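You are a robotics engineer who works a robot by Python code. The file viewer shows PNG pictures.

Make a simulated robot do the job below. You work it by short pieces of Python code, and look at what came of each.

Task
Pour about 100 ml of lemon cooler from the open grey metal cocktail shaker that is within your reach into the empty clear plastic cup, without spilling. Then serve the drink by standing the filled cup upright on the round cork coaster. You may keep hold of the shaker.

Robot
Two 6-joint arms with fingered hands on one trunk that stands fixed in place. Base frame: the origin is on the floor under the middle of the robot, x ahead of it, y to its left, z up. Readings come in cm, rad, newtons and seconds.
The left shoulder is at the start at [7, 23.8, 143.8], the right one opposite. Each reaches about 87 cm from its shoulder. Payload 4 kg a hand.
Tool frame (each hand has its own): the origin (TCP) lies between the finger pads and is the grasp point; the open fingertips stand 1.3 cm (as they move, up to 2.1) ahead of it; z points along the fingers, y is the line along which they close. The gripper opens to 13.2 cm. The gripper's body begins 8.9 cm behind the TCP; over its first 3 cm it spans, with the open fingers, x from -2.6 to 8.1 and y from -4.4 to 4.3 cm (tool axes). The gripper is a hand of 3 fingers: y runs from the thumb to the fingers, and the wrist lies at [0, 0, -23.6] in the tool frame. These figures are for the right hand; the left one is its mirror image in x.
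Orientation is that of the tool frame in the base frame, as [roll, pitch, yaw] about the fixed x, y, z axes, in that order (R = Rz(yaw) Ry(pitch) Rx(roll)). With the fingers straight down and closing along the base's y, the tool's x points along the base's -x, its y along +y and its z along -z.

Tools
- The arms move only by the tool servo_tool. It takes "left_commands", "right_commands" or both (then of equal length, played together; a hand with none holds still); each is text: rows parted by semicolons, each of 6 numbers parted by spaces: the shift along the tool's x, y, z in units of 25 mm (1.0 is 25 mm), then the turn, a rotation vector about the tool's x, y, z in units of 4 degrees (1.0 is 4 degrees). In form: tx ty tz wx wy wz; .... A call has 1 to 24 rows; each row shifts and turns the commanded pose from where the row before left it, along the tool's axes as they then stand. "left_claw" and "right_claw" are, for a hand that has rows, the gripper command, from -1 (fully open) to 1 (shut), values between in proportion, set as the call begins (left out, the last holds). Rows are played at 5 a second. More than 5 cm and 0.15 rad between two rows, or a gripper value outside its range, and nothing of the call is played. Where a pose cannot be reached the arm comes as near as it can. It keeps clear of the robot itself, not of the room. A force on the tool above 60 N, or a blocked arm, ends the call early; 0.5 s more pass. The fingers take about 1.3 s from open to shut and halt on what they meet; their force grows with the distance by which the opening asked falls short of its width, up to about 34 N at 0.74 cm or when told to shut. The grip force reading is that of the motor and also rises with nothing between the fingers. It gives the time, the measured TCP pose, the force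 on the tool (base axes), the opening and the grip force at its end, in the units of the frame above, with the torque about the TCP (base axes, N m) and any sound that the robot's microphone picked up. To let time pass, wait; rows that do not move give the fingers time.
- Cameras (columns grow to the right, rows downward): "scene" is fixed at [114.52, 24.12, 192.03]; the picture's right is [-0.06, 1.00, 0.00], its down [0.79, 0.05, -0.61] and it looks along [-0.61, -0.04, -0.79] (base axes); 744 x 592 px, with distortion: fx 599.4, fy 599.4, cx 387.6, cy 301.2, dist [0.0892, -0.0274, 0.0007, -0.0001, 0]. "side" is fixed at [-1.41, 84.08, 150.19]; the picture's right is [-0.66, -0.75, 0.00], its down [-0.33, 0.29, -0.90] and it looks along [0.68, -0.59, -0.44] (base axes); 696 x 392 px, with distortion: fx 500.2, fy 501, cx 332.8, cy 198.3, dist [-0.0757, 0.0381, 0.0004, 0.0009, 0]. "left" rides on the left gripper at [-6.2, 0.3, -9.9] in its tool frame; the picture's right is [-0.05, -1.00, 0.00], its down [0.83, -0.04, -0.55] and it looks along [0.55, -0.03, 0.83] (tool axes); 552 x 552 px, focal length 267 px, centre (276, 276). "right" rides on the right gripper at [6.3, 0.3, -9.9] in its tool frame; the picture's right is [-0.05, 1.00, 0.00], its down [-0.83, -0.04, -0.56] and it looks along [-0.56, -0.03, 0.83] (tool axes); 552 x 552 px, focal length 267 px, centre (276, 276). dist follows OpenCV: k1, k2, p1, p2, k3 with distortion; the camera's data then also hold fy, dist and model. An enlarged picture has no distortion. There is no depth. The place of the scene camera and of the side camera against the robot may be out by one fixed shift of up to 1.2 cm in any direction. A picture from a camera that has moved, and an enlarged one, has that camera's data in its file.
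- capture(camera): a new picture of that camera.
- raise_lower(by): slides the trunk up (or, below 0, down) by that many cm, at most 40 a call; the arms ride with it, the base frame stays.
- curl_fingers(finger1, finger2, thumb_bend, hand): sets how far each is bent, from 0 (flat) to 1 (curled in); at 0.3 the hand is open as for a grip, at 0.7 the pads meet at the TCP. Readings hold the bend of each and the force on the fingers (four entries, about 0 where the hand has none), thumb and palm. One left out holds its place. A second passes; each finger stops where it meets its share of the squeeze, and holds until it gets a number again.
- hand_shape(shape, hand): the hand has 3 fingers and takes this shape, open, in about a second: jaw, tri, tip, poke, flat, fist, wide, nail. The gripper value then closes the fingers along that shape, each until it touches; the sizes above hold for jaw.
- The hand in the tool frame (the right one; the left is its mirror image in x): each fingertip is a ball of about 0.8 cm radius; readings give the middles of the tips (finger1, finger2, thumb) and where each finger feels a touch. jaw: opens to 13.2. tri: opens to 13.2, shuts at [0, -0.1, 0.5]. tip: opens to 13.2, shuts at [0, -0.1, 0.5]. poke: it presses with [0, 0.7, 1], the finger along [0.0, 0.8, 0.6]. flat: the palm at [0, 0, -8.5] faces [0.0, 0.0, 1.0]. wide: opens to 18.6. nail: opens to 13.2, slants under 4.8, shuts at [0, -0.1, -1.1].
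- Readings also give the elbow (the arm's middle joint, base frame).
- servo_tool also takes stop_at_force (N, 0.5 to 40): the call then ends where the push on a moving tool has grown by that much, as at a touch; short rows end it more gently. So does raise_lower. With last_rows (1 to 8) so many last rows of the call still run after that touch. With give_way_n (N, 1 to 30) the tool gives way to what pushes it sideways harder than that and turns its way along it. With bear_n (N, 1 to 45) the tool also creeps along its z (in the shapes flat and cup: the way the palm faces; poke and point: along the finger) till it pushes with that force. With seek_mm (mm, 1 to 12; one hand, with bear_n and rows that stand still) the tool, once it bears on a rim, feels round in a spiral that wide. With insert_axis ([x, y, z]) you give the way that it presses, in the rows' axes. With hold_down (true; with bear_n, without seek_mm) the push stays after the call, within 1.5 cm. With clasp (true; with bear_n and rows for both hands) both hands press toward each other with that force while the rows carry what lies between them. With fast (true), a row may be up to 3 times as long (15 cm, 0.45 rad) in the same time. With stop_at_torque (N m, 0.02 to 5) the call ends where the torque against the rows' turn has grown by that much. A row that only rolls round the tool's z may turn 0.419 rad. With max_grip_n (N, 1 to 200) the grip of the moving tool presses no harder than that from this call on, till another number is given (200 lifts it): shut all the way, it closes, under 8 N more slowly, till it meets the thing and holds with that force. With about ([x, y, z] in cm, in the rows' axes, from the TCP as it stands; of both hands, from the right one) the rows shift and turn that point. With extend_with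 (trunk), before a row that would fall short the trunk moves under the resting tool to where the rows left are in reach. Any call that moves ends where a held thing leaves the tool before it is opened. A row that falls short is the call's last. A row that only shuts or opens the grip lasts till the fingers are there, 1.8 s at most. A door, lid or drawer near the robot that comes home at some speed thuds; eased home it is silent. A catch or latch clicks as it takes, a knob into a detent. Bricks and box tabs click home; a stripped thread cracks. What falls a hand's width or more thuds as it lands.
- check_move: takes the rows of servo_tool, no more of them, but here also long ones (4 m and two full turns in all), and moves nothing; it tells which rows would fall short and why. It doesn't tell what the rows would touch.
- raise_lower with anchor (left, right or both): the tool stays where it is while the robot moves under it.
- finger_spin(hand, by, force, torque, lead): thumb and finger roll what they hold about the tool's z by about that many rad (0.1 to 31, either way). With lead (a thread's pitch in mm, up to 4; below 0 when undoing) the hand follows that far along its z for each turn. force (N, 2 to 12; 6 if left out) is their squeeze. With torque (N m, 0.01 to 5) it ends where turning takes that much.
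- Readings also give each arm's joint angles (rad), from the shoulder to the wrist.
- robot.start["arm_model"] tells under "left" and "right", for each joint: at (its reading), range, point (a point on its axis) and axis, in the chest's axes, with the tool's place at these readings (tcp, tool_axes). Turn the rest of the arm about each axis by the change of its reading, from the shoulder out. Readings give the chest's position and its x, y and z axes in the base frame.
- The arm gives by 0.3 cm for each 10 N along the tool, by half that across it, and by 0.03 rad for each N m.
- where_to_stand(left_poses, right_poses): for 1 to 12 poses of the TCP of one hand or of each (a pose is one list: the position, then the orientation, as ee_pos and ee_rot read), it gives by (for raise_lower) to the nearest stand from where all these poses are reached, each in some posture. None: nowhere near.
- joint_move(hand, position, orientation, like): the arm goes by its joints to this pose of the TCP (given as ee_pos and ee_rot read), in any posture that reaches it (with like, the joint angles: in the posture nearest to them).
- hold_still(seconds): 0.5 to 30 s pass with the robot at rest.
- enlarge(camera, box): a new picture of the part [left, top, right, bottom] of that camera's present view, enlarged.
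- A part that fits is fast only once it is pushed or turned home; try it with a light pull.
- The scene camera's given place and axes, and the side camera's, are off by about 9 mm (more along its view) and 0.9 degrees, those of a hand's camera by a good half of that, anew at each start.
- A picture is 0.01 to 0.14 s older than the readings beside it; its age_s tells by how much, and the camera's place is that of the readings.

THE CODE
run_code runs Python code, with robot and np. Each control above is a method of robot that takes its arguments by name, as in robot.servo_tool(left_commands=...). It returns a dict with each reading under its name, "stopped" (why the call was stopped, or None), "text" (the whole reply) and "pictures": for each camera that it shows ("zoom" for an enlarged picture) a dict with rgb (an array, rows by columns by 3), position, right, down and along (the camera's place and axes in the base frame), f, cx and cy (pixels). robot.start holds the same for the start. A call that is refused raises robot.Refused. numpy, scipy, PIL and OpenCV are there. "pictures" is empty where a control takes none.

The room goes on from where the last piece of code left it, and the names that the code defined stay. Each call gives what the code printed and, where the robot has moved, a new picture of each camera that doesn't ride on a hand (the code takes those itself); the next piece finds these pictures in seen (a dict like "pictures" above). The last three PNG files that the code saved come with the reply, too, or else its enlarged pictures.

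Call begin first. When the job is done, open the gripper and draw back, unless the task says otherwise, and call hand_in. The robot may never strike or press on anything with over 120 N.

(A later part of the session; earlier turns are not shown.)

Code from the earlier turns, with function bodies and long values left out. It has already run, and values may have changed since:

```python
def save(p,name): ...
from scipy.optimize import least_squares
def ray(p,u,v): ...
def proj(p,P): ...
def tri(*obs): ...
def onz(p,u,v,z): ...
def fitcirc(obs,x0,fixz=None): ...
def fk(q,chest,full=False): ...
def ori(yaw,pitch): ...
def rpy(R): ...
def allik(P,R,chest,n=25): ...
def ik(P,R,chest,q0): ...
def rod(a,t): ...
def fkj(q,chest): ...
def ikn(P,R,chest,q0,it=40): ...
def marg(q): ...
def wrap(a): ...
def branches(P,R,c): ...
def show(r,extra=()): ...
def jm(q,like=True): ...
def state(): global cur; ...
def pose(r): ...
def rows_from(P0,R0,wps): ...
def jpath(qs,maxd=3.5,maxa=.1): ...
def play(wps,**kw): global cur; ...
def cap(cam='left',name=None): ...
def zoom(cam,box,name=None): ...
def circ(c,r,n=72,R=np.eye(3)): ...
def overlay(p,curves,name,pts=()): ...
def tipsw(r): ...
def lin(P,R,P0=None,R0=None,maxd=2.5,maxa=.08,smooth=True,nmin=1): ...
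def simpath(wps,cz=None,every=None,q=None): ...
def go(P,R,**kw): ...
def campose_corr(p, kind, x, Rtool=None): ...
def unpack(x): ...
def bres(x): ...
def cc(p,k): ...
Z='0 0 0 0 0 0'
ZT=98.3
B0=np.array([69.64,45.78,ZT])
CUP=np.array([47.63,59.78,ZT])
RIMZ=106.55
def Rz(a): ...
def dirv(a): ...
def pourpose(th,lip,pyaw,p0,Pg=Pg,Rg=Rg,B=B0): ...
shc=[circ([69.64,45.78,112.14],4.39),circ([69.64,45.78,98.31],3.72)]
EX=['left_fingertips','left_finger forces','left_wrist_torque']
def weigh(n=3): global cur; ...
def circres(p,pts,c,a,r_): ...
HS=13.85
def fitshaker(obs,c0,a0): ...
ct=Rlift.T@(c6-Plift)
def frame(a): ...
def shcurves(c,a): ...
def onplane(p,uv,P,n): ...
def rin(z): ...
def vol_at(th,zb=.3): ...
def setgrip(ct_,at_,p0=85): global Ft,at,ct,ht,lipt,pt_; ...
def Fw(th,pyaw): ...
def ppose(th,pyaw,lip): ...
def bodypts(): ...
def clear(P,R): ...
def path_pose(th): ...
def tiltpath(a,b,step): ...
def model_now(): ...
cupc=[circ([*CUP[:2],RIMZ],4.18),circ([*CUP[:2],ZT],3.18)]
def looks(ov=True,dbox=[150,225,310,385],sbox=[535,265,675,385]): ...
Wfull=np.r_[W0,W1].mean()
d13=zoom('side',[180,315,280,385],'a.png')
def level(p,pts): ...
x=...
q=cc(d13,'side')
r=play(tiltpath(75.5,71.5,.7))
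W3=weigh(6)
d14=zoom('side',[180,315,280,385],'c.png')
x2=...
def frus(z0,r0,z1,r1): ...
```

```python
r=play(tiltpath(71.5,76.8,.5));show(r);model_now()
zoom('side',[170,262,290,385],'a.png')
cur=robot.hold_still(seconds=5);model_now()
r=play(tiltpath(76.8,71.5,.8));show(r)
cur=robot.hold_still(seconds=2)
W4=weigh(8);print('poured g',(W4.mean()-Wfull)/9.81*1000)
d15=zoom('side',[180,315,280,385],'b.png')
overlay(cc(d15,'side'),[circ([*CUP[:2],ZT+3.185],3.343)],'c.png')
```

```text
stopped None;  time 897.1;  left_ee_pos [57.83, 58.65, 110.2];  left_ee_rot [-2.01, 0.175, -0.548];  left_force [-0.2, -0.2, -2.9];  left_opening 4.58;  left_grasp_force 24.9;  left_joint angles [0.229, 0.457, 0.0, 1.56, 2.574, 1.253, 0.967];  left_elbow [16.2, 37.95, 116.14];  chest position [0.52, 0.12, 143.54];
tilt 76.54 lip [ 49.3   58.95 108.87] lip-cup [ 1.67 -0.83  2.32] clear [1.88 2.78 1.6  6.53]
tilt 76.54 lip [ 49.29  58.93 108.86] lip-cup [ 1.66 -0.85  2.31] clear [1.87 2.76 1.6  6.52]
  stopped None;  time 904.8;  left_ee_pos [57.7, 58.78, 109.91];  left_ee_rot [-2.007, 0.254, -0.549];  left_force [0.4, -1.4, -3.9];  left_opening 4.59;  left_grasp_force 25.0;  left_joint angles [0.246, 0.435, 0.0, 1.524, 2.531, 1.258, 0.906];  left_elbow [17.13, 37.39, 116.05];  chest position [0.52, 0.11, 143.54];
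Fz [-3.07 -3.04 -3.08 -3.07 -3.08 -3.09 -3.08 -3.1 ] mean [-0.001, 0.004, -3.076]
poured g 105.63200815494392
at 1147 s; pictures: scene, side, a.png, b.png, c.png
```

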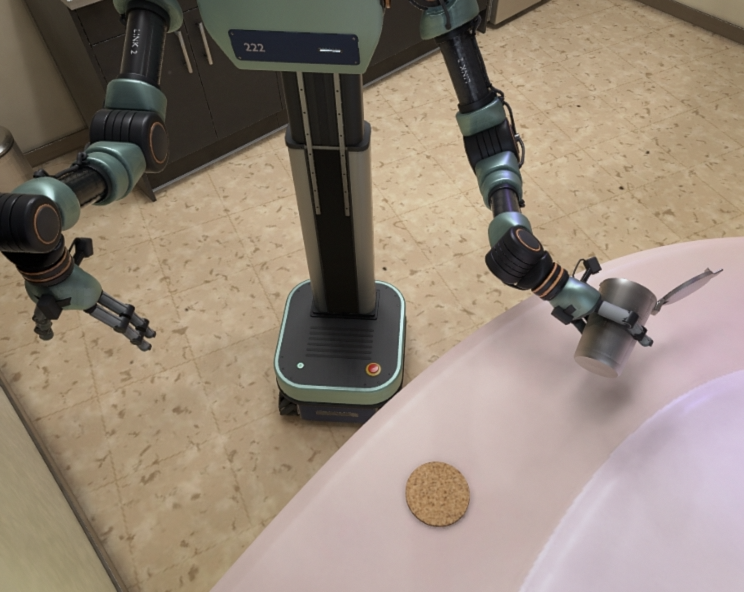

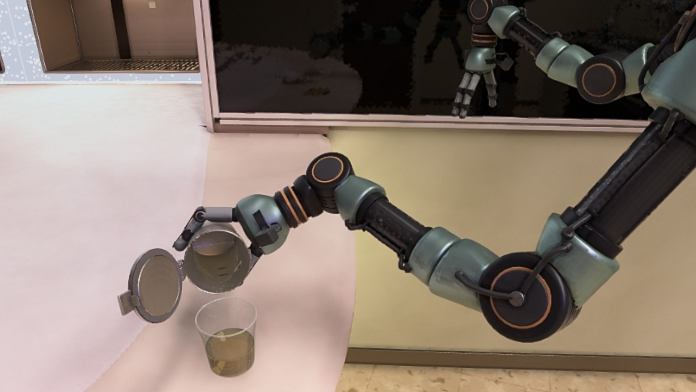

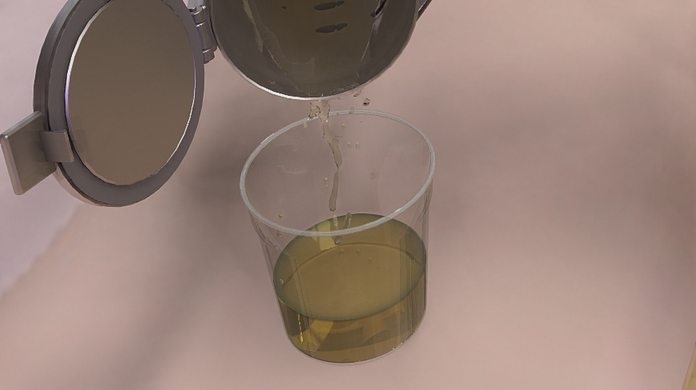

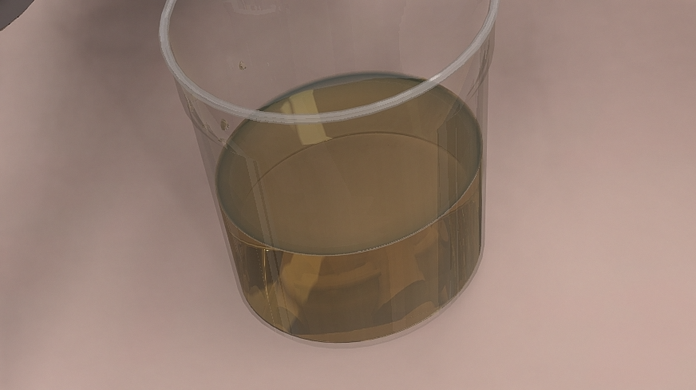

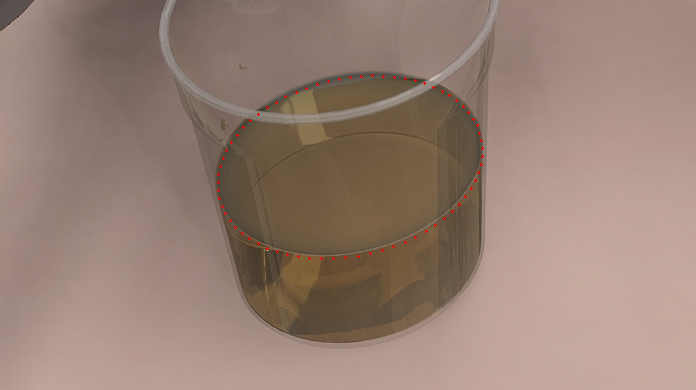

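```python
r=play(tiltpath(71.5,55,1.0));show(r)
r=play(tiltpath(55,0,1.6));show(r)
# upright above its own place, hinge toward yaw 0
def stand(base,hyaw):
    R=Rz(hyaw+85)@Ft.T;return np.array(base)+[0,0,HS]-R@ct,R
Ps,Rs=stand(B0+[0,0,2.5],1)
w=lin(Ps,Rs,maxd=.8,maxa=.025);simpath(w);print(np.min([clear(*x) for x in w],0))
r=play(w);show(r,EX)
c,a,lip=model_now()
s=zoom('scene',[500,335,640,465]);overlay(cc(s,'scene'),shcurves(c,a),'a.png')
d=zoom('side',[170,160,290,280]);overlay(cc(d,'side'),shcurves(c,a),'b.png')
s16=zoom('scene',[560,270,670,375],'c.png')
```

```text
stopped None;  time 1152.8;  left_ee_pos [59.12, 58.04, 108.76];  left_ee_rot [-2.05, 0.554, -0.557];  left_force [-0.9, 0.3, -3.3];  left_opening 4.59;  left_grasp_force 24.8;  left_joint angles [0.377, 0.319, 0.0, 1.333, 2.34, 1.3, 0.674];  left_elbow [20.9, 33.88, 116.38];  chest position [0.54, 0.08, 143.54];
  stopped None;  time 1163.8;  left_ee_pos [62.16, 53.93, 109.11];  left_ee_rot [-3.056, 1.444, -2.121];  left_force [0.4, -0.8, -3.4];  left_opening 4.59;  left_grasp_force 25.4;  left_joint angles [0.206, 0.281, 0.0, 1.4, 2.037, 0.901, -0.138];  left_elbow [16.25, 32.69, 114.19];  chest position [0.52, 0.08, 143.54];
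margin 0.68 min|q6| 0.20 err 0.01 maxdq 0.03 elbowz 114.2 [ 0.34  0.32  1.11  2.02  0.2  -0.12]
[ 6.85 15.69  4.04  2.5 ]
  stopped None;  time 1171.6;  left_ee_pos [73.08, 46.87, 107.2];  left_ee_rot [-3.087, 1.442, -2.744];  left_force [0.0, -0.6, -2.0];  left_opening 4.57;  left_grasp_force 25.0;  left_joint angles [0.332, 0.321, 0.0, 1.143, 2.105, 0.215, -0.202];  left_elbow [19.61, 33.86, 115.63];  chest position [0.56, 0.08, 143.54];  left_fingertips [[-1.21, 2.7, 0.33], [1.26, 2.7, 0.43], [-0.01, -3.17, 0.33]];  left_finger forces [22.4, 13.7, 0.1, 0.1, 34.7, 0.0];  left_wrist_torque [0.03, -0.1, 0.01];
tilt 0.44 lip [ 70.02  50.22 114.55] lip-cup [22.39 -9.56  8.  ] clear [17.83 27.02 11.25  2.37]
at 1172 s; pictures: scene, side, a.png, b.png, c.png
```

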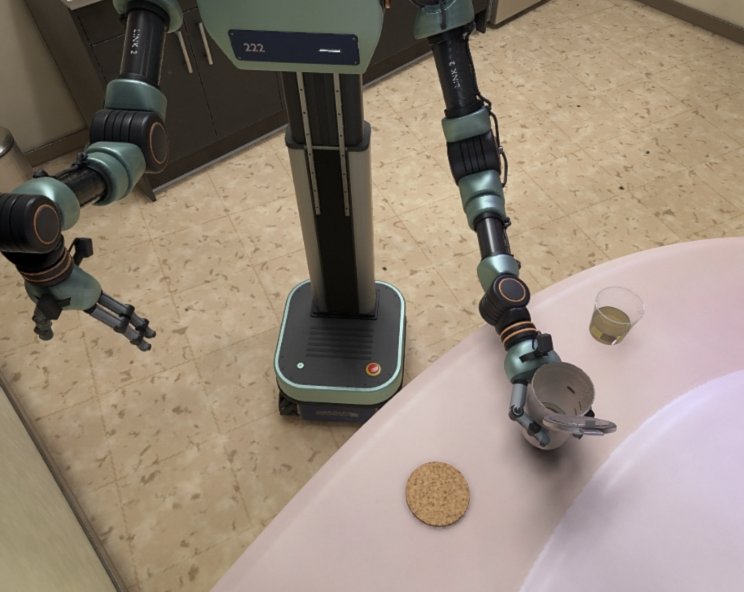

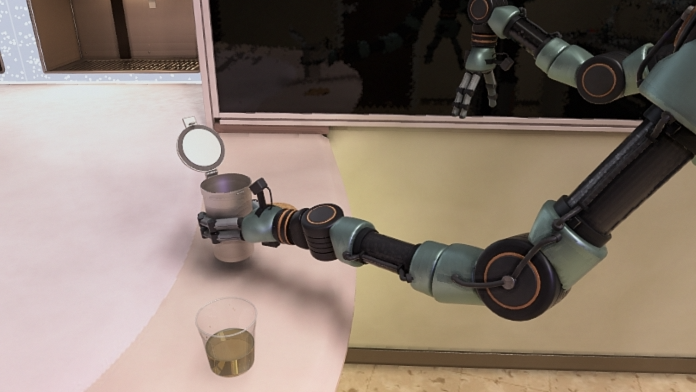

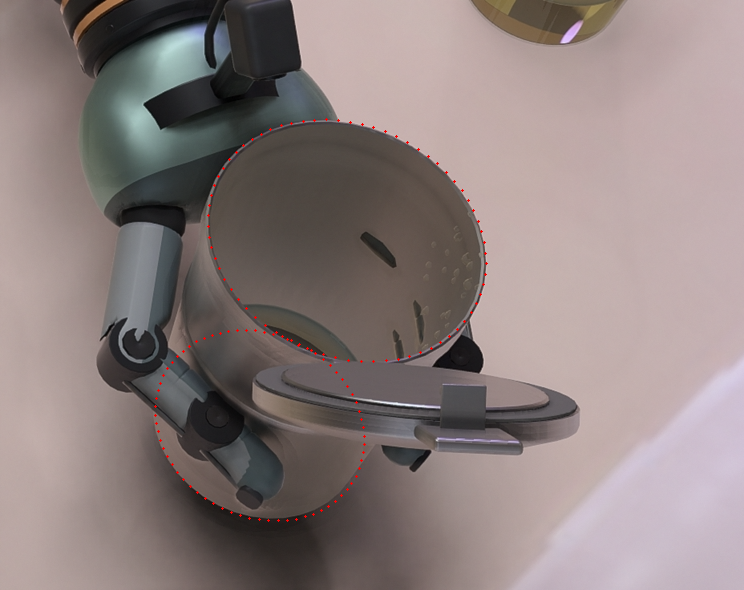

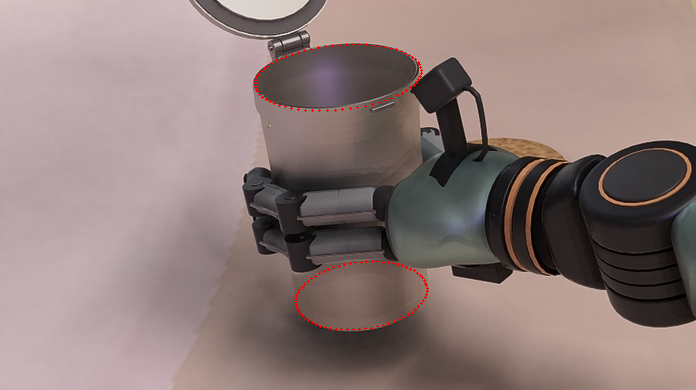

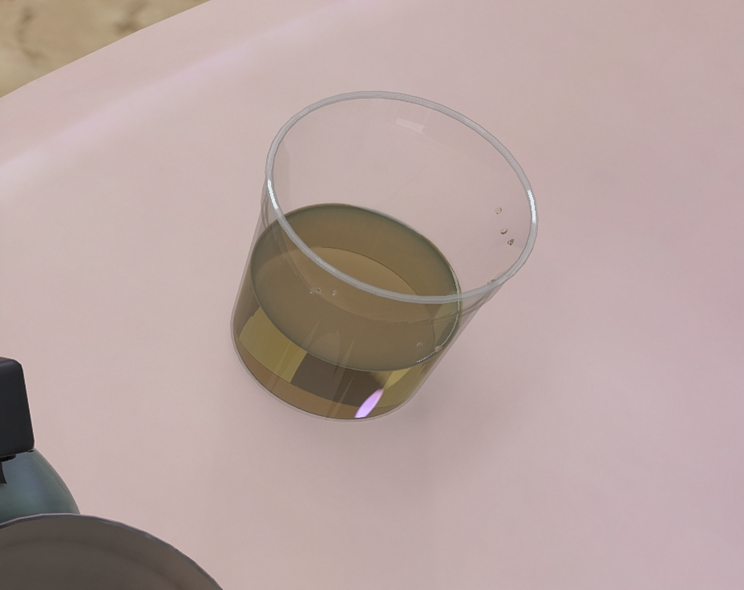

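```python
Pd,Rd=stand(B0+[0,0,0.9],1)
go(Pd,Rd,maxd=.5)
P,R=pose(cur)
w=[(P-[0,0,.08*i],R) for i in range(1,20)]
r=play(w,stop_at_force=2.5);show(r)
cur=robot.hold_still(seconds=4);show(cur,EX);c,a,lip=model_now();print('base',c-a*HS)
```

```text
stopped None;  time 1172.9;  left_ee_pos [72.96, 46.53, 105.71];  left_ee_rot [-3.048, 1.452, -2.705];  left_force [0.0, -1.0, -2.0];  left_opening 4.57;  left_grasp_force 25.1;  left_joint angles [0.339, 0.307, 0.0, 1.084, 1.803, 0.197, 0.096];  left_elbow [19.96, 33.45, 115.85];  chest position [0.56, 0.09, 143.54];
STOPPED stopped in row 14 (left hand): the force on the tool changed by as much as was asked; the commanded pose now lies on the row's line, as far along as the tool got
  stopped stopped in row 14 (left hand): the force on the tool changed by as much as was asked; the commanded pose now lies on the row's line, as far along as the tool got;  time 1176.2;  left_ee_pos [73.07, 46.65, 104.88];  left_ee_rot [-3.049, 1.452, -2.707];  left_force [1.5, 0.2, -2.6];  left_opening 4.57;  left_grasp_force 25.3;  left_joint angles [0.353, 0.297, 0.0, 1.026, 1.569, 0.194, 0.323];  left_elbow [20.24, 33.27, 116.21];  chest position [0.63, 0.13, 143.82];
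  stopped None;  time 1180.2;  left_ee_pos [73.06, 46.67, 104.91];  left_ee_rot [-3.051, 1.452, -2.709];  left_force [0.2, 0.3, -3.1];  left_mean force [0.01, 0.11, -3.0];  left_opening 4.62;  left_grasp_force 24.5;  left_joint angles [0.353, 0.298, 0.0, 1.026, 1.569, 0.194, 0.323];  left_elbow [20.24, 33.27, 116.21];  chest position [0.62, 0.13, 143.82];  left_fingertips [[-1.21, 2.7, 0.33], [1.2, 2.61, 0.48], [-0.01, -3.17, 0.33]];  left_finger forces [23.1, 14.0, 0.0, 0.0, 35.7, 0.0];  left_wrist_torque [0.03, -0.09, 0.02];
tilt 0.19 lip [ 69.92  50.03 112.22] lip-cup [22.29 -9.75  5.67] clear [17.83 26.32 11.06  0.06]
base [69.67 45.7  98.37]
at 1180 s; pictures: scene, side
```

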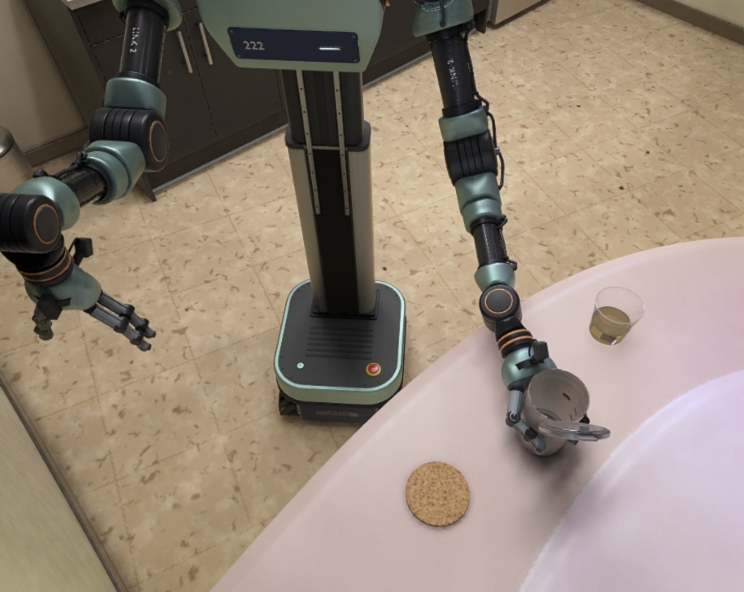

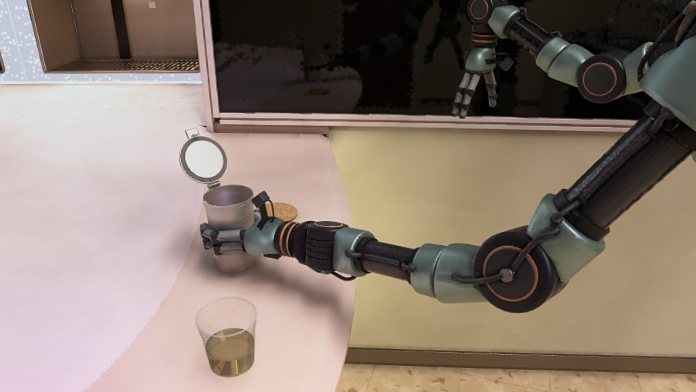

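```python
def settle(target,step=.08,n=6):
    global cur
    for i in range(n):
        P,R=pose(cur);t=R.T@np.array([0,0,-step])/2.5
        cur=robot.servo_tool(left_commands='%.4f %.4f %.4f 0 0 0'%tuple(t))
        cur=robot.hold_still(seconds=3);print(cur['left_ee_pos'],cur['left_mean force'])
        if cur['left_mean force'][2]>target: break
settle(-1.0)
```

```text
[72.95, 46.69, 104.93] [0.19, 0.38, -1.97]
[73.06, 46.78, 104.86] [0.32, 0.92, 1.45]
at 1187 s; pictures: scene, side
```

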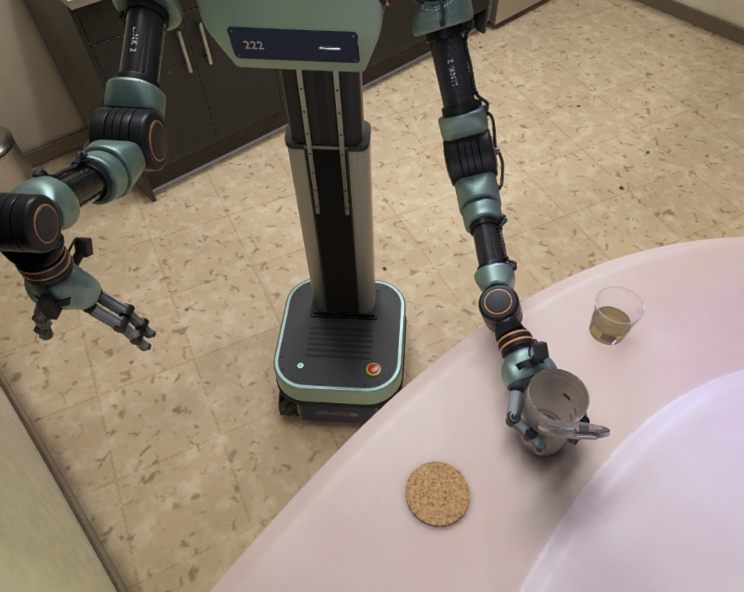

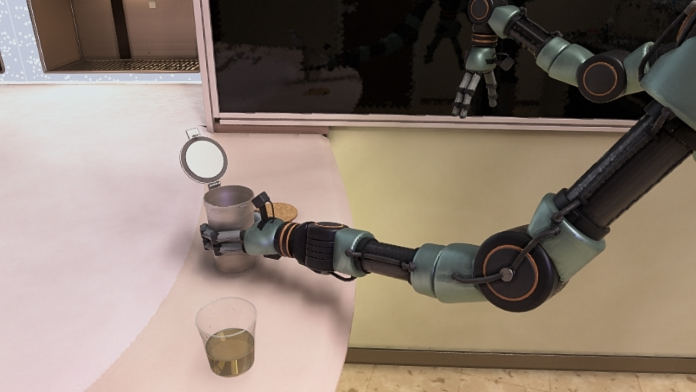

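```python
cur=robot.servo_tool(left_commands=';'.join([Z]*4),left_claw=1,max_grip_n=6);show(cur,['left_finger forces'])
for cl in [0.1,-0.2,-0.6,-1]:
    cur=robot.servo_tool(left_commands=';'.join([Z]*3),left_claw=cl);show(cur,['left_finger forces'])
s=zoom('scene',[490,340,640,480]);overlay(cc(s,'scene'),shc,'a.png')
d=zoom('side',[170,160,290,280]);overlay(cc(d,'side'),shc,'b.png')
```

```text
stopped None;  time 1188.3;  left_ee_pos [73.04, 46.74, 104.84];  left_ee_rot [-3.05, 1.453, -2.705];  left_force [-0.3, 0.5, 4.0];  left_mean force [-0.23, 0.97, 2.48];  left_opening 4.67;  left_grasp_force 6.3;  left_joint angles [0.358, 0.297, 0.0, 1.012, 1.536, 0.192, 0.354];  left_elbow [20.41, 33.32, 116.3];  chest position [0.35, 0.07, 143.8];  left_finger forces [9.4, 4.0, 0.1, 0.0, 11.4, 0.0];
  stopped None;  time 1190.4;  left_ee_pos [72.95, 46.62, 104.97];  left_ee_rot [-3.046, 1.453, -2.704];  left_force [0.0, -0.2, -0.3];  left_mean force [-0.83, 0.75, 0.73];  left_opening 6.04;  left_grasp_force 0.1;  left_joint angles [0.356, 0.297, 0.0, 1.018, 1.548, 0.192, 0.344];  left_elbow [20.41, 33.32, 116.3];  chest position [0.46, 0.05, 143.87];  left_finger forces [0.8, 0.0, 0.1, 0.0, 0.1, 0.0];
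  stopped None;  time 1191.6;  left_ee_pos [72.95, 46.66, 104.94];  left_ee_rot [-3.05, 1.45, -2.709];  left_force [0.0, 0.7, 0.5];  left_mean force [-0.01, 0.17, 0.05];  left_opening 7.82;  left_grasp_force 0.0;  left_joint angles [0.356, 0.297, 0.0, 1.016, 1.548, 0.192, 0.342];  left_elbow [20.54, 33.33, 116.08];  chest position [0.48, 0.03, 143.87];  left_finger forces [0.0, 0.1, 0.0, 0.0, 0.1, 0.1];
  stopped None;  time 1193.0;  left_ee_pos [72.94, 46.67, 104.95];  left_ee_rot [-3.052, 1.451, -2.709];  left_force [0.1, -0.9, -0.3];  left_mean force [0.01, -0.07, -0.27];  left_opening 10.28;  left_grasp_force 0.0;  left_joint angles [0.356, 0.297, 0.0, 1.016, 1.548, 0.192, 0.342];  left_elbow [20.54, 33.33, 116.08];  chest position [0.47, 0.03, 143.87];  left_finger forces [0.1, 0.1, 0.0, 0.1, 0.1, 0.0];
  stopped None;  time 1194.2;  left_ee_pos [72.94, 46.67, 104.94];  left_ee_rot [-3.053, 1.449, -2.709];  left_force [0.0, -0.8, 0.3];  left_mean force [-0.01, 0.17, 0.22];  left_opening 13.1;  left_grasp_force 0.1;  left_joint angles [0.356, 0.297, 0.0, 1.016, 1.548, 0.192, 0.342];  left_elbow [20.54, 33.33, 116.08];  chest position [0.47, 0.03, 143.87];  left_finger forces [0.0, 0.1, 0.0, 0.0, 0.0, 0.1];
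at 1194 s; pictures: scene, side, a.png, b.png
```

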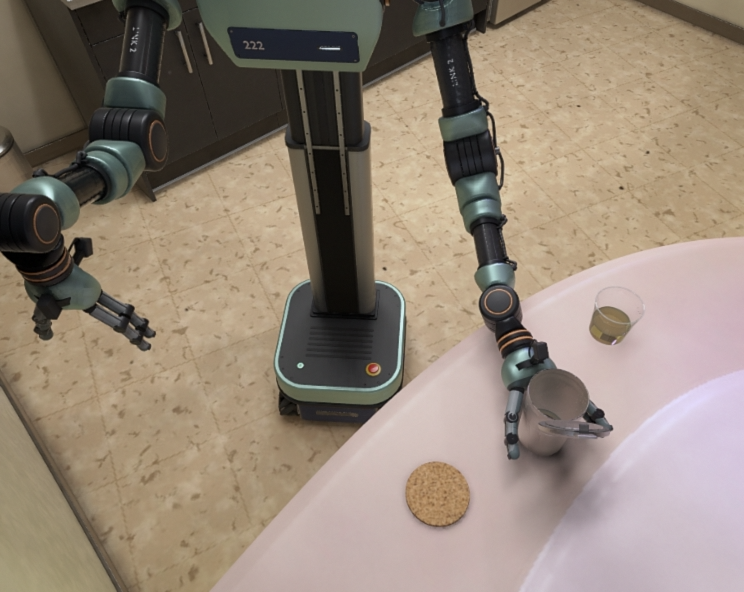

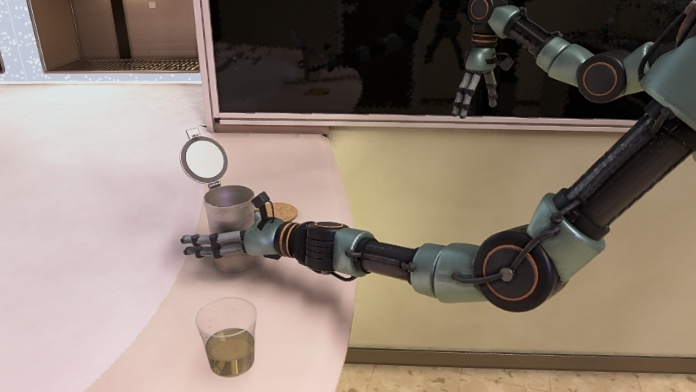

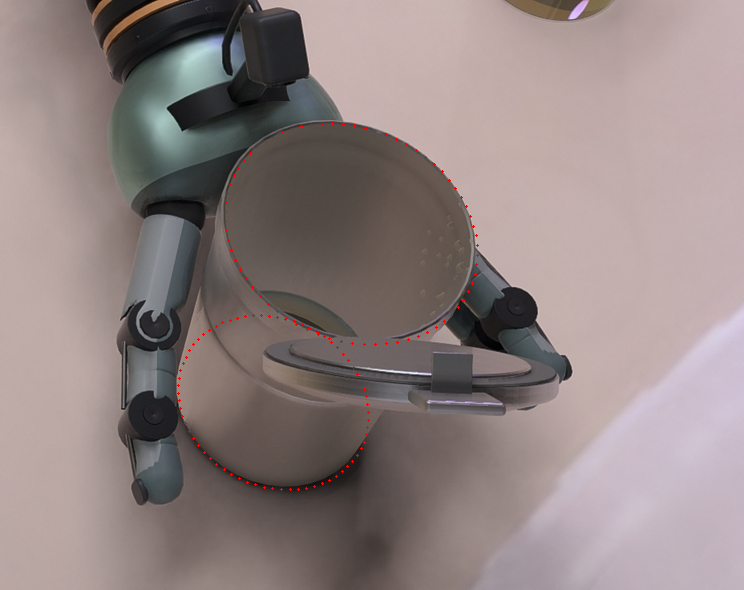

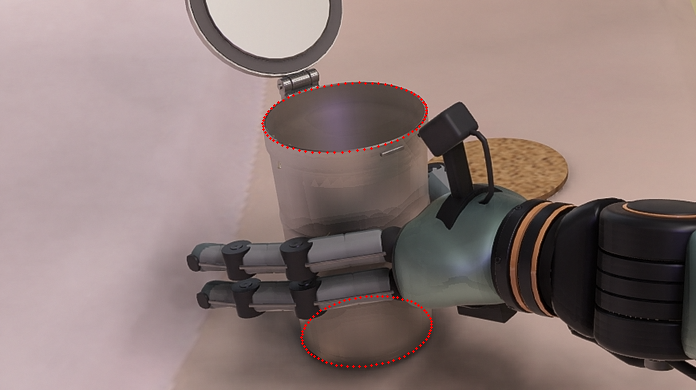

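```python
P,R=pose(cur);zh=R[:,2].copy();zh[2]=0;zh/=np.linalg.norm(zh)
w=lin(P-13*zh,R,maxd=1.0);simpath(w)
r=play(w);show(r)
def handpts(open_=True):
    pts=[];rad=[]
    f=[(2.6,-9),(5.6,-4.6),(6.8,-1.7),(7.45,.5)] if open_ else [(2.6,-9),(5.7,-4.6),(5.3,-1.7),(4.4,.5)]
    for xs,sg in [([-1.7,-.7,.7,1.7],1),([0],-1)]:
        for x in xs:
            for a,b_ in zip(f[:-1],f[1:]):
                for s in np.linspace(0,1,5): pts.append([x,sg*(a[0]+(b_[0]-a[0])*s),a[1]+(b_[1]-a[1])*s]);rad.append(1.15)
    for p_,r_ in [([0,-1.5,-11.5],3.3),([0,1.5,-11.5],3.3),([-6.5,0,-10.8],2),([3.5,0,-14],1.8),([0,0,-17],4),([0,0,-23.6],6)]: pts.append(p_);rad.append(r_)
    if not open_:
        for x in [-3,0,3]: pts.append([x,0,0]);rad.append(4.2)
    return np.array(pts),np.array(rad)
def cyl(W,c,r_,top):
    dr=np.maximum(np.hypot(W[:,0]-c[0],W[:,1]-c[1])-r_,0);dz=np.maximum(W[:,2]-top,0);return np.hypot(dr,dz)
def clr(w,open_=True):
    pts,rad=handpts(open_);o=[]
    for P,R in w:
        W=P+pts@R.T;n=len(W)-(0 if open_ else 3)
        o.append([(cyl(W,CUP,4.2,RIMZ)-rad).min(),(cyl(W,B0,4.6,112.2)-rad).min(),(np.linalg.norm(W-[78,45.8,117],axis=1)-6.5-rad).min(),(W[:n,2]-rad[:n]).min()-ZT])
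    print('clear cup/shaker/lid/bar',np.min(o,0))
Rc=ori(55,15);Pc=CUP+[0,0,4.6]+0.0*Rc[:,2];Pcpre=Pc-9.5*dirv(55)
w1=lin([50,42,106],ori(42,13));w2=lin(Pcpre,Rc,*w1[-1]);w3=lin(Pc,Rc,*w2[-1])
qq=None
for w in (w1,w2,w3): qq=simpath(w,q=qq);clr(w)
COA=np.array([80.6,28.72,98.75])
up=np.array([0,0,3.]);Rk=ori(20,15);Pk=COA+[0,0,4.6]
w4=lin(Pc+up,Rc,*w3[-1]);w5=lin([52,44,Pc[2]+3],ori(42,15),*w4[-1]);w6=lin([62,31.5,Pc[2]+3],ori(30,15),*w5[-1]);w7=lin(Pk+up,Rk,*w6[-1]);w8=lin(Pk,Rk,*w7[-1])
for w in (w4,w5,w6,w7,w8): qq=simpath(w,q=qq);clr(w,False)
```

```text
margin 0.70 min|q6| 0.19 err 0.01 maxdq 0.06 elbowz 113.3 [-0.09  0.31  1.57  2.    0.34 -0.08]
  stopped None;  time 1199.3;  left_ee_pos [60.93, 42.35, 104.6];  left_ee_rot [-3.053, 1.453, -2.709];  left_force [0.5, 0.2, 0.2];  left_opening 13.1;  left_grasp_force 0.1;  left_joint angles [-0.086, 0.309, 0.0, 1.571, 1.986, 0.342, -0.061];  left_elbow [7.42, 33.39, 113.19];  chest position [0.42, 0.1, 143.85];
margin 0.52 min|q6| 0.36 err 0.01 maxdq 0.09 elbowz 112.5 [-0.28  0.12  1.91  2.05  0.82 -0.3 ]
clear cup/shaker/lid/bar [ 5.98  6.04 13.93  2.79]
margin 0.53 min|q6| 0.83 err 0.01 maxdq 0.05 elbowz 112.6 [-0.4   0.39  1.88  2.16  1.06 -0.01]
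clear cup/shaker/lid/bar [ 4.35 11.13 19.28  1.68]
margin 0.54 min|q6| 0.98 err 0.00 maxdq 0.06 elbowz 115.6 [-0.23  0.56  1.64  2.33  0.98  0.03]
clear cup/shaker/lid/bar [ 1.37 12.87 22.02  1.68]
margin 0.45 min|q6| 1.01 err 0.00 maxdq 0.05 elbowz 117.4 [-0.25  0.62  1.74  2.41  1.05 -0.02]
clear cup/shaker/lid/bar [-4.2  15.2  22.9   3.18]
margin 0.45 min|q6| 0.85 err 0.00 maxdq 0.07 elbowz 112.6 [-0.21  0.19  1.86  2.19  0.85 -0.35]
clear cup/shaker/lid/bar [-4.2   8.31 16.04  4.68]
margin 0.29 min|q6| 0.62 err 0.00 maxdq 0.05 elbowz 111.8 [ 0.01 -0.11  1.64  2.07  0.62 -0.56]
clear cup/shaker/lid/bar [ 7.16  5.34 11.53  4.68]
margin 0.29 min|q6| 0.39 err 0.00 maxdq 0.11 elbowz 112.2 [ 0.63 -0.05  0.79  1.87  0.39 -0.26]
clear cup/shaker/lid/bar [21.4   5.36  7.25  4.69]
margin 0.35 min|q6| 0.38 err 0.01 maxdq 0.21 elbowz 120.4 [ 0.69 -0.05  0.59  1.53  0.38  0.11]
clear cup/shaker/lid/bar [30.45  8.33  8.41  2.13]
at 1199 s; pictures: scene, side
```

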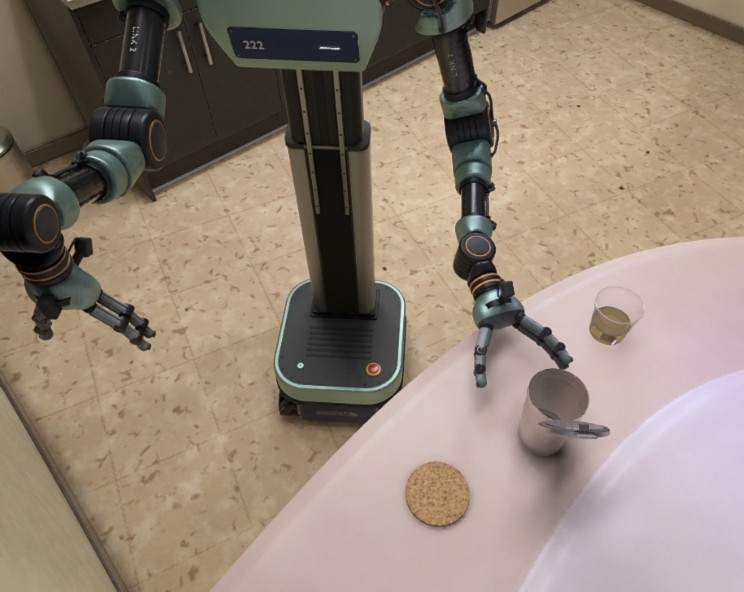

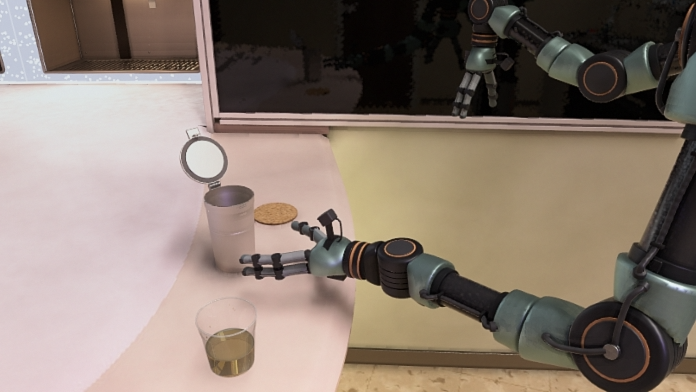

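```python
qq=None
for w in (w1,w2,w3,w4,w5,w6,w7,w8): qq=simpath(w,cz=140,q=qq)
cur=robot.raise_lower(by=-3.8,anchor='left');show(cur)
go([50,42,106],ori(42,13),maxd=2,maxa=.06)
go(Pcpre+[0,0,.3],Rc,maxd=1.5,maxa=.05)
l7=cap('left');overlay(cc(l7,'left'),cupc,'a.png')
uv=proj(cc(l7,'left'),np.vstack(cupc));c=(uv.min(0)+uv.max(0))/2
h7=zoom('left',[c[0]-110,c[1]-110,c[0]+110,c[1]+110]);overlay(cc(h7,'left'),cupc+[circ([*CUP[:2],ZT+3.31],3.35)],'b.png')
```

```text
margin 0.49 min|q6| 0.43 err 0.01 maxdq 0.09 elbowz 108.7 [-0.28  0.14  2.02  2.16  0.88 -0.43]
margin 0.49 min|q6| 0.90 err 0.01 maxdq 0.06 elbowz 108.8 [-0.43  0.46  2.    2.26  1.15 -0.08]
margin 0.42 min|q6| 1.07 err 0.00 maxdq 0.06 elbowz 112.9 [-0.26  0.64  1.77  2.44  1.07 -0.03]
margin 0.34 min|q6| 1.11 err 0.00 maxdq 0.04 elbowz 115.4 [-0.28  0.73  1.85  2.53  1.15 -0.05]
margin 0.34 min|q6| 0.93 err 0.00 maxdq 0.08 elbowz 108.9 [-0.21  0.22  1.98  2.29  0.93 -0.46]
margin 0.28 min|q6| 0.68 err 0.00 maxdq 0.05 elbowz 107.9 [ 0.02 -0.13  1.76  2.19  0.68 -0.73]
margin 0.28 min|q6| 0.46 err 0.01 maxdq 0.10 elbowz 108.4 [ 0.6  -0.05  0.97  2.16  0.46 -0.58]
margin 0.35 min|q6| 0.41 err 0.00 maxdq 0.13 elbowz 115.6 [ 0.62 -0.05  0.84  1.95  0.41 -0.35]
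  stopped None;  time 1200.5;  left_ee_pos [60.89, 42.33, 104.57];  left_ee_rot [-3.053, 1.452, -2.708];  left_force [-0.1, -0.6, -0.4];  left_opening 13.1;  left_grasp_force 0.1;  left_joint angles [-0.101, 0.347, 0.0, 1.693, 2.25, 0.403, -0.302];  left_elbow [7.0, 34.9, 110.19];  chest position [0.49, 0.03, 140.3];
  stopped None;  time 1203.2;  left_ee_pos [49.84, 41.93, 106.14];  left_ee_rot [-3.141, 1.343, -2.413];  left_force [0.3, 0.4, -0.3];  left_opening 13.1;  left_grasp_force 0.1;  left_joint angles [-0.286, 0.138, 0.0, 2.033, 2.159, 0.88, -0.429];  left_elbow [0.91, 28.23, 108.72];  chest position [0.48, 0.01, 140.3];
  stopped None;  time 1206.1;  left_ee_pos [42.36, 52.09, 103.31];  left_ee_rot [-3.129, 1.311, -2.171];  left_force [0.3, 0.5, 0.0];  left_opening 13.1;  left_grasp_force 0.0;  left_joint angles [-0.428, 0.464, 0.0, 2.011, 2.26, 1.155, -0.08];  left_elbow [-2.43, 38.32, 112.62];  chest position [0.46, 0.04, 140.3];
at 1206 s; pictures: scene, side, a.png, b.png
```

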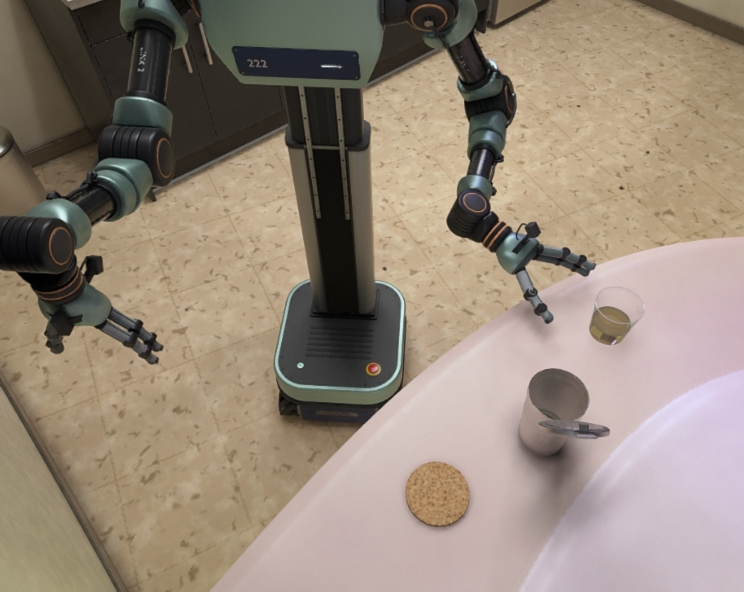

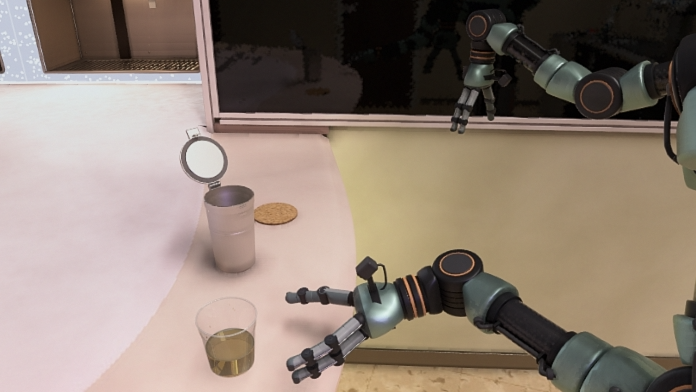

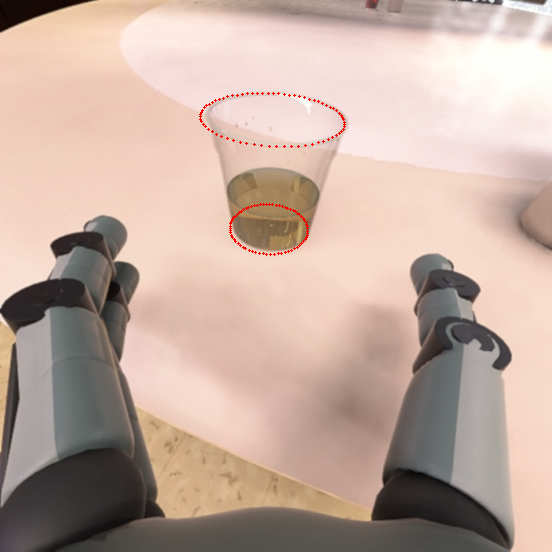

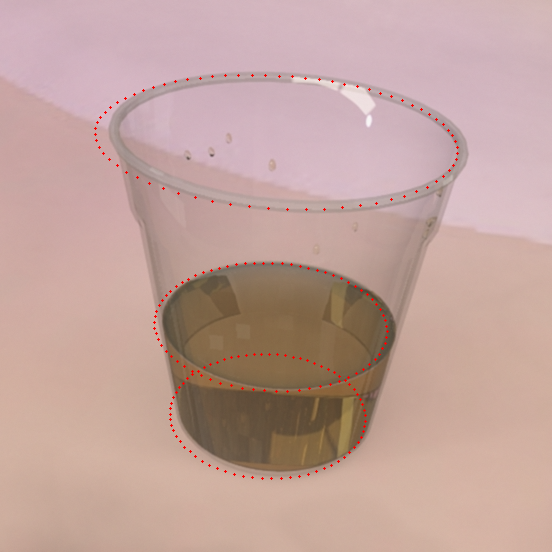

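```python
go(Pc-0.1*Rc[:,1]+0.1*dirv(55)+[0,0,.1],Rc,maxd=1.0)
P,R=pose(cur);print('cup axis in tool',R.T@(np.array([*CUP[:2],P[2]])-P))
l8=cap('left');overlay(cc(l8,'left'),cupc,'a.png')
cur=robot.servo_tool(left_commands=';'.join([Z]*3),left_claw=-0.32);show(cur)
s=zoom('scene',[555,265,665,365]);overlay(cc(s,'scene'),cupc,'b.png',tipsw(cur))
```

```text
stopped None;  time 1209.3;  left_ee_pos [47.74, 59.85, 102.72];  left_ee_rot [3.127, 1.305, -2.198];  left_force [1.3, -0.7, 0.3];  left_opening 13.1;  left_grasp_force 0.0;  left_joint angles [-0.26, 0.646, 0.0, 1.766, 2.44, 1.068, -0.03];  left_elbow [3.09, 43.02, 115.06];  chest position [0.39, 0.06, 140.29];
cup axis in tool [ 0.03  0.05 -0.12]
  stopped None;  time 1211.3;  left_ee_pos [47.73, 59.84, 102.74];  left_ee_rot [3.128, 1.307, -2.198];  left_force [0.1, 0.6, -0.3];  left_mean force [-0.04, 0.08, -0.24];  left_opening 8.61;  left_grasp_force 0.0;  left_joint angles [-0.26, 0.646, 0.0, 1.766, 2.44, 1.07, -0.03];  left_elbow [3.09, 43.02, 115.06];  chest position [0.38, 0.06, 140.29];
at 1211 s; pictures: scene, side, a.png, b.png
```

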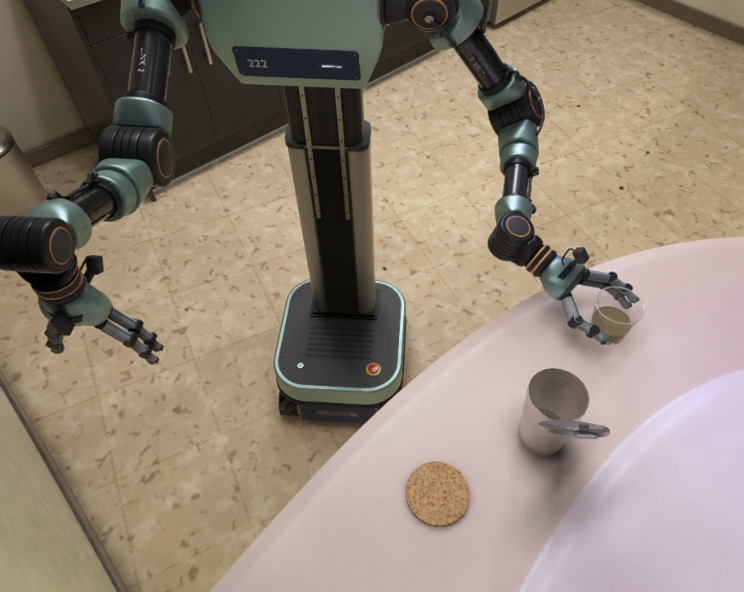

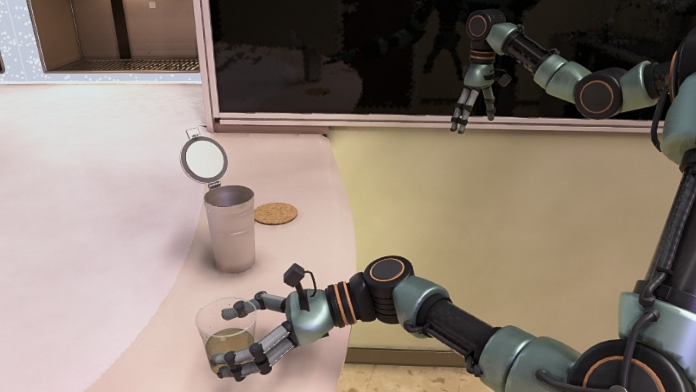

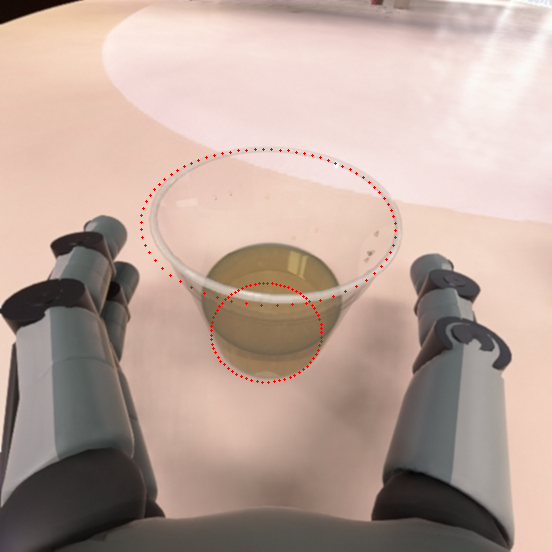

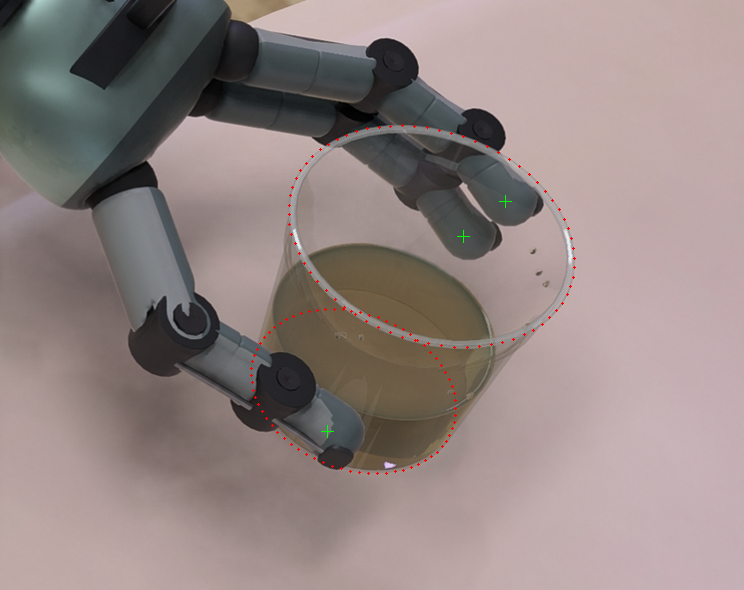

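```python
cur=robot.servo_tool(left_commands=';'.join([Z]*10),left_claw=1,max_grip_n=6);show(cur,EX+['left_touch'])
Pcg,Rcg=pose(cur)
l9=cap('left','a.png')
go(Pcg+[0,0,1.2],Rcg,maxd=.25)
cur=robot.hold_still(seconds=4);show(cur,EX+['left_touch'])
l10=cap('left','b.png')
zoom('side',[170,275,290,392],'c.png')
```

```text
stopped None;  time 1214.5;  left_ee_pos [47.73, 59.84, 102.73];  left_ee_rot [3.128, 1.304, -2.194];  left_force [0.4, 0.0, 0.5];  left_mean force [-0.07, 0.09, 0.05];  left_opening 6.46;  left_grasp_force 5.7;  left_joint angles [-0.262, 0.646, 0.0, 1.768, 2.44, 1.068, -0.03];  left_elbow [3.09, 43.02, 115.06];  chest position [0.38, 0.07, 140.29];  left_fingertips [[-1.16, 3.93, 0.44], [1.18, 3.91, 0.52], [-0.01, -4.34, 0.46]];  left_finger forces [2.9, 2.8, 0.0, 0.0, 5.4, 0.0];  left_wrist_torque [-0.01, -0.02, -0.01];  left_touch [[-1.27, 3.25, 0.24], [1.1, 3.23, 0.41], [-0.07, -3.61, 0.06]];
  stopped None;  time 1216.4;  left_ee_pos [47.8, 59.86, 103.86];  left_ee_rot [3.128, 1.304, -2.194];  left_force [0.0, 0.1, -1.1];  left_opening 6.46;  left_grasp_force 5.9;  left_joint angles [-0.265, 0.67, 0.0, 1.801, 2.471, 1.098, -0.044];  left_elbow [3.13, 44.05, 115.59];  chest position [0.4, 0.08, 140.29];
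  stopped None;  time 1220.4;  left_ee_pos [47.79, 59.86, 103.86];  left_ee_rot [3.127, 1.304, -2.198];  left_force [0.0, 0.1, -1.6];  left_mean force [-0.03, 0.06, -1.25];  left_opening 6.46;  left_grasp_force 6.2;  left_joint angles [-0.265, 0.67, 0.0, 1.801, 2.471, 1.098, -0.044];  left_elbow [3.13, 44.05, 115.59];  chest position [0.4, 0.08, 140.29];  left_fingertips [[-1.16, 3.93, 0.44], [1.18, 3.91, 0.52], [-0.01, -4.34, 0.46]];  left_finger forces [2.7, 2.8, 0.0, 0.0, 5.6, 0.0];  left_wrist_torque [-0.03, -0.03, 0.01];  left_touch [[-1.25, 3.29, 0.25], [1.16, 3.28, 0.39], [0.01, -3.55, 0.07]];
at 1220 s; pictures: scene, side, a.png, b.png, c.png
```

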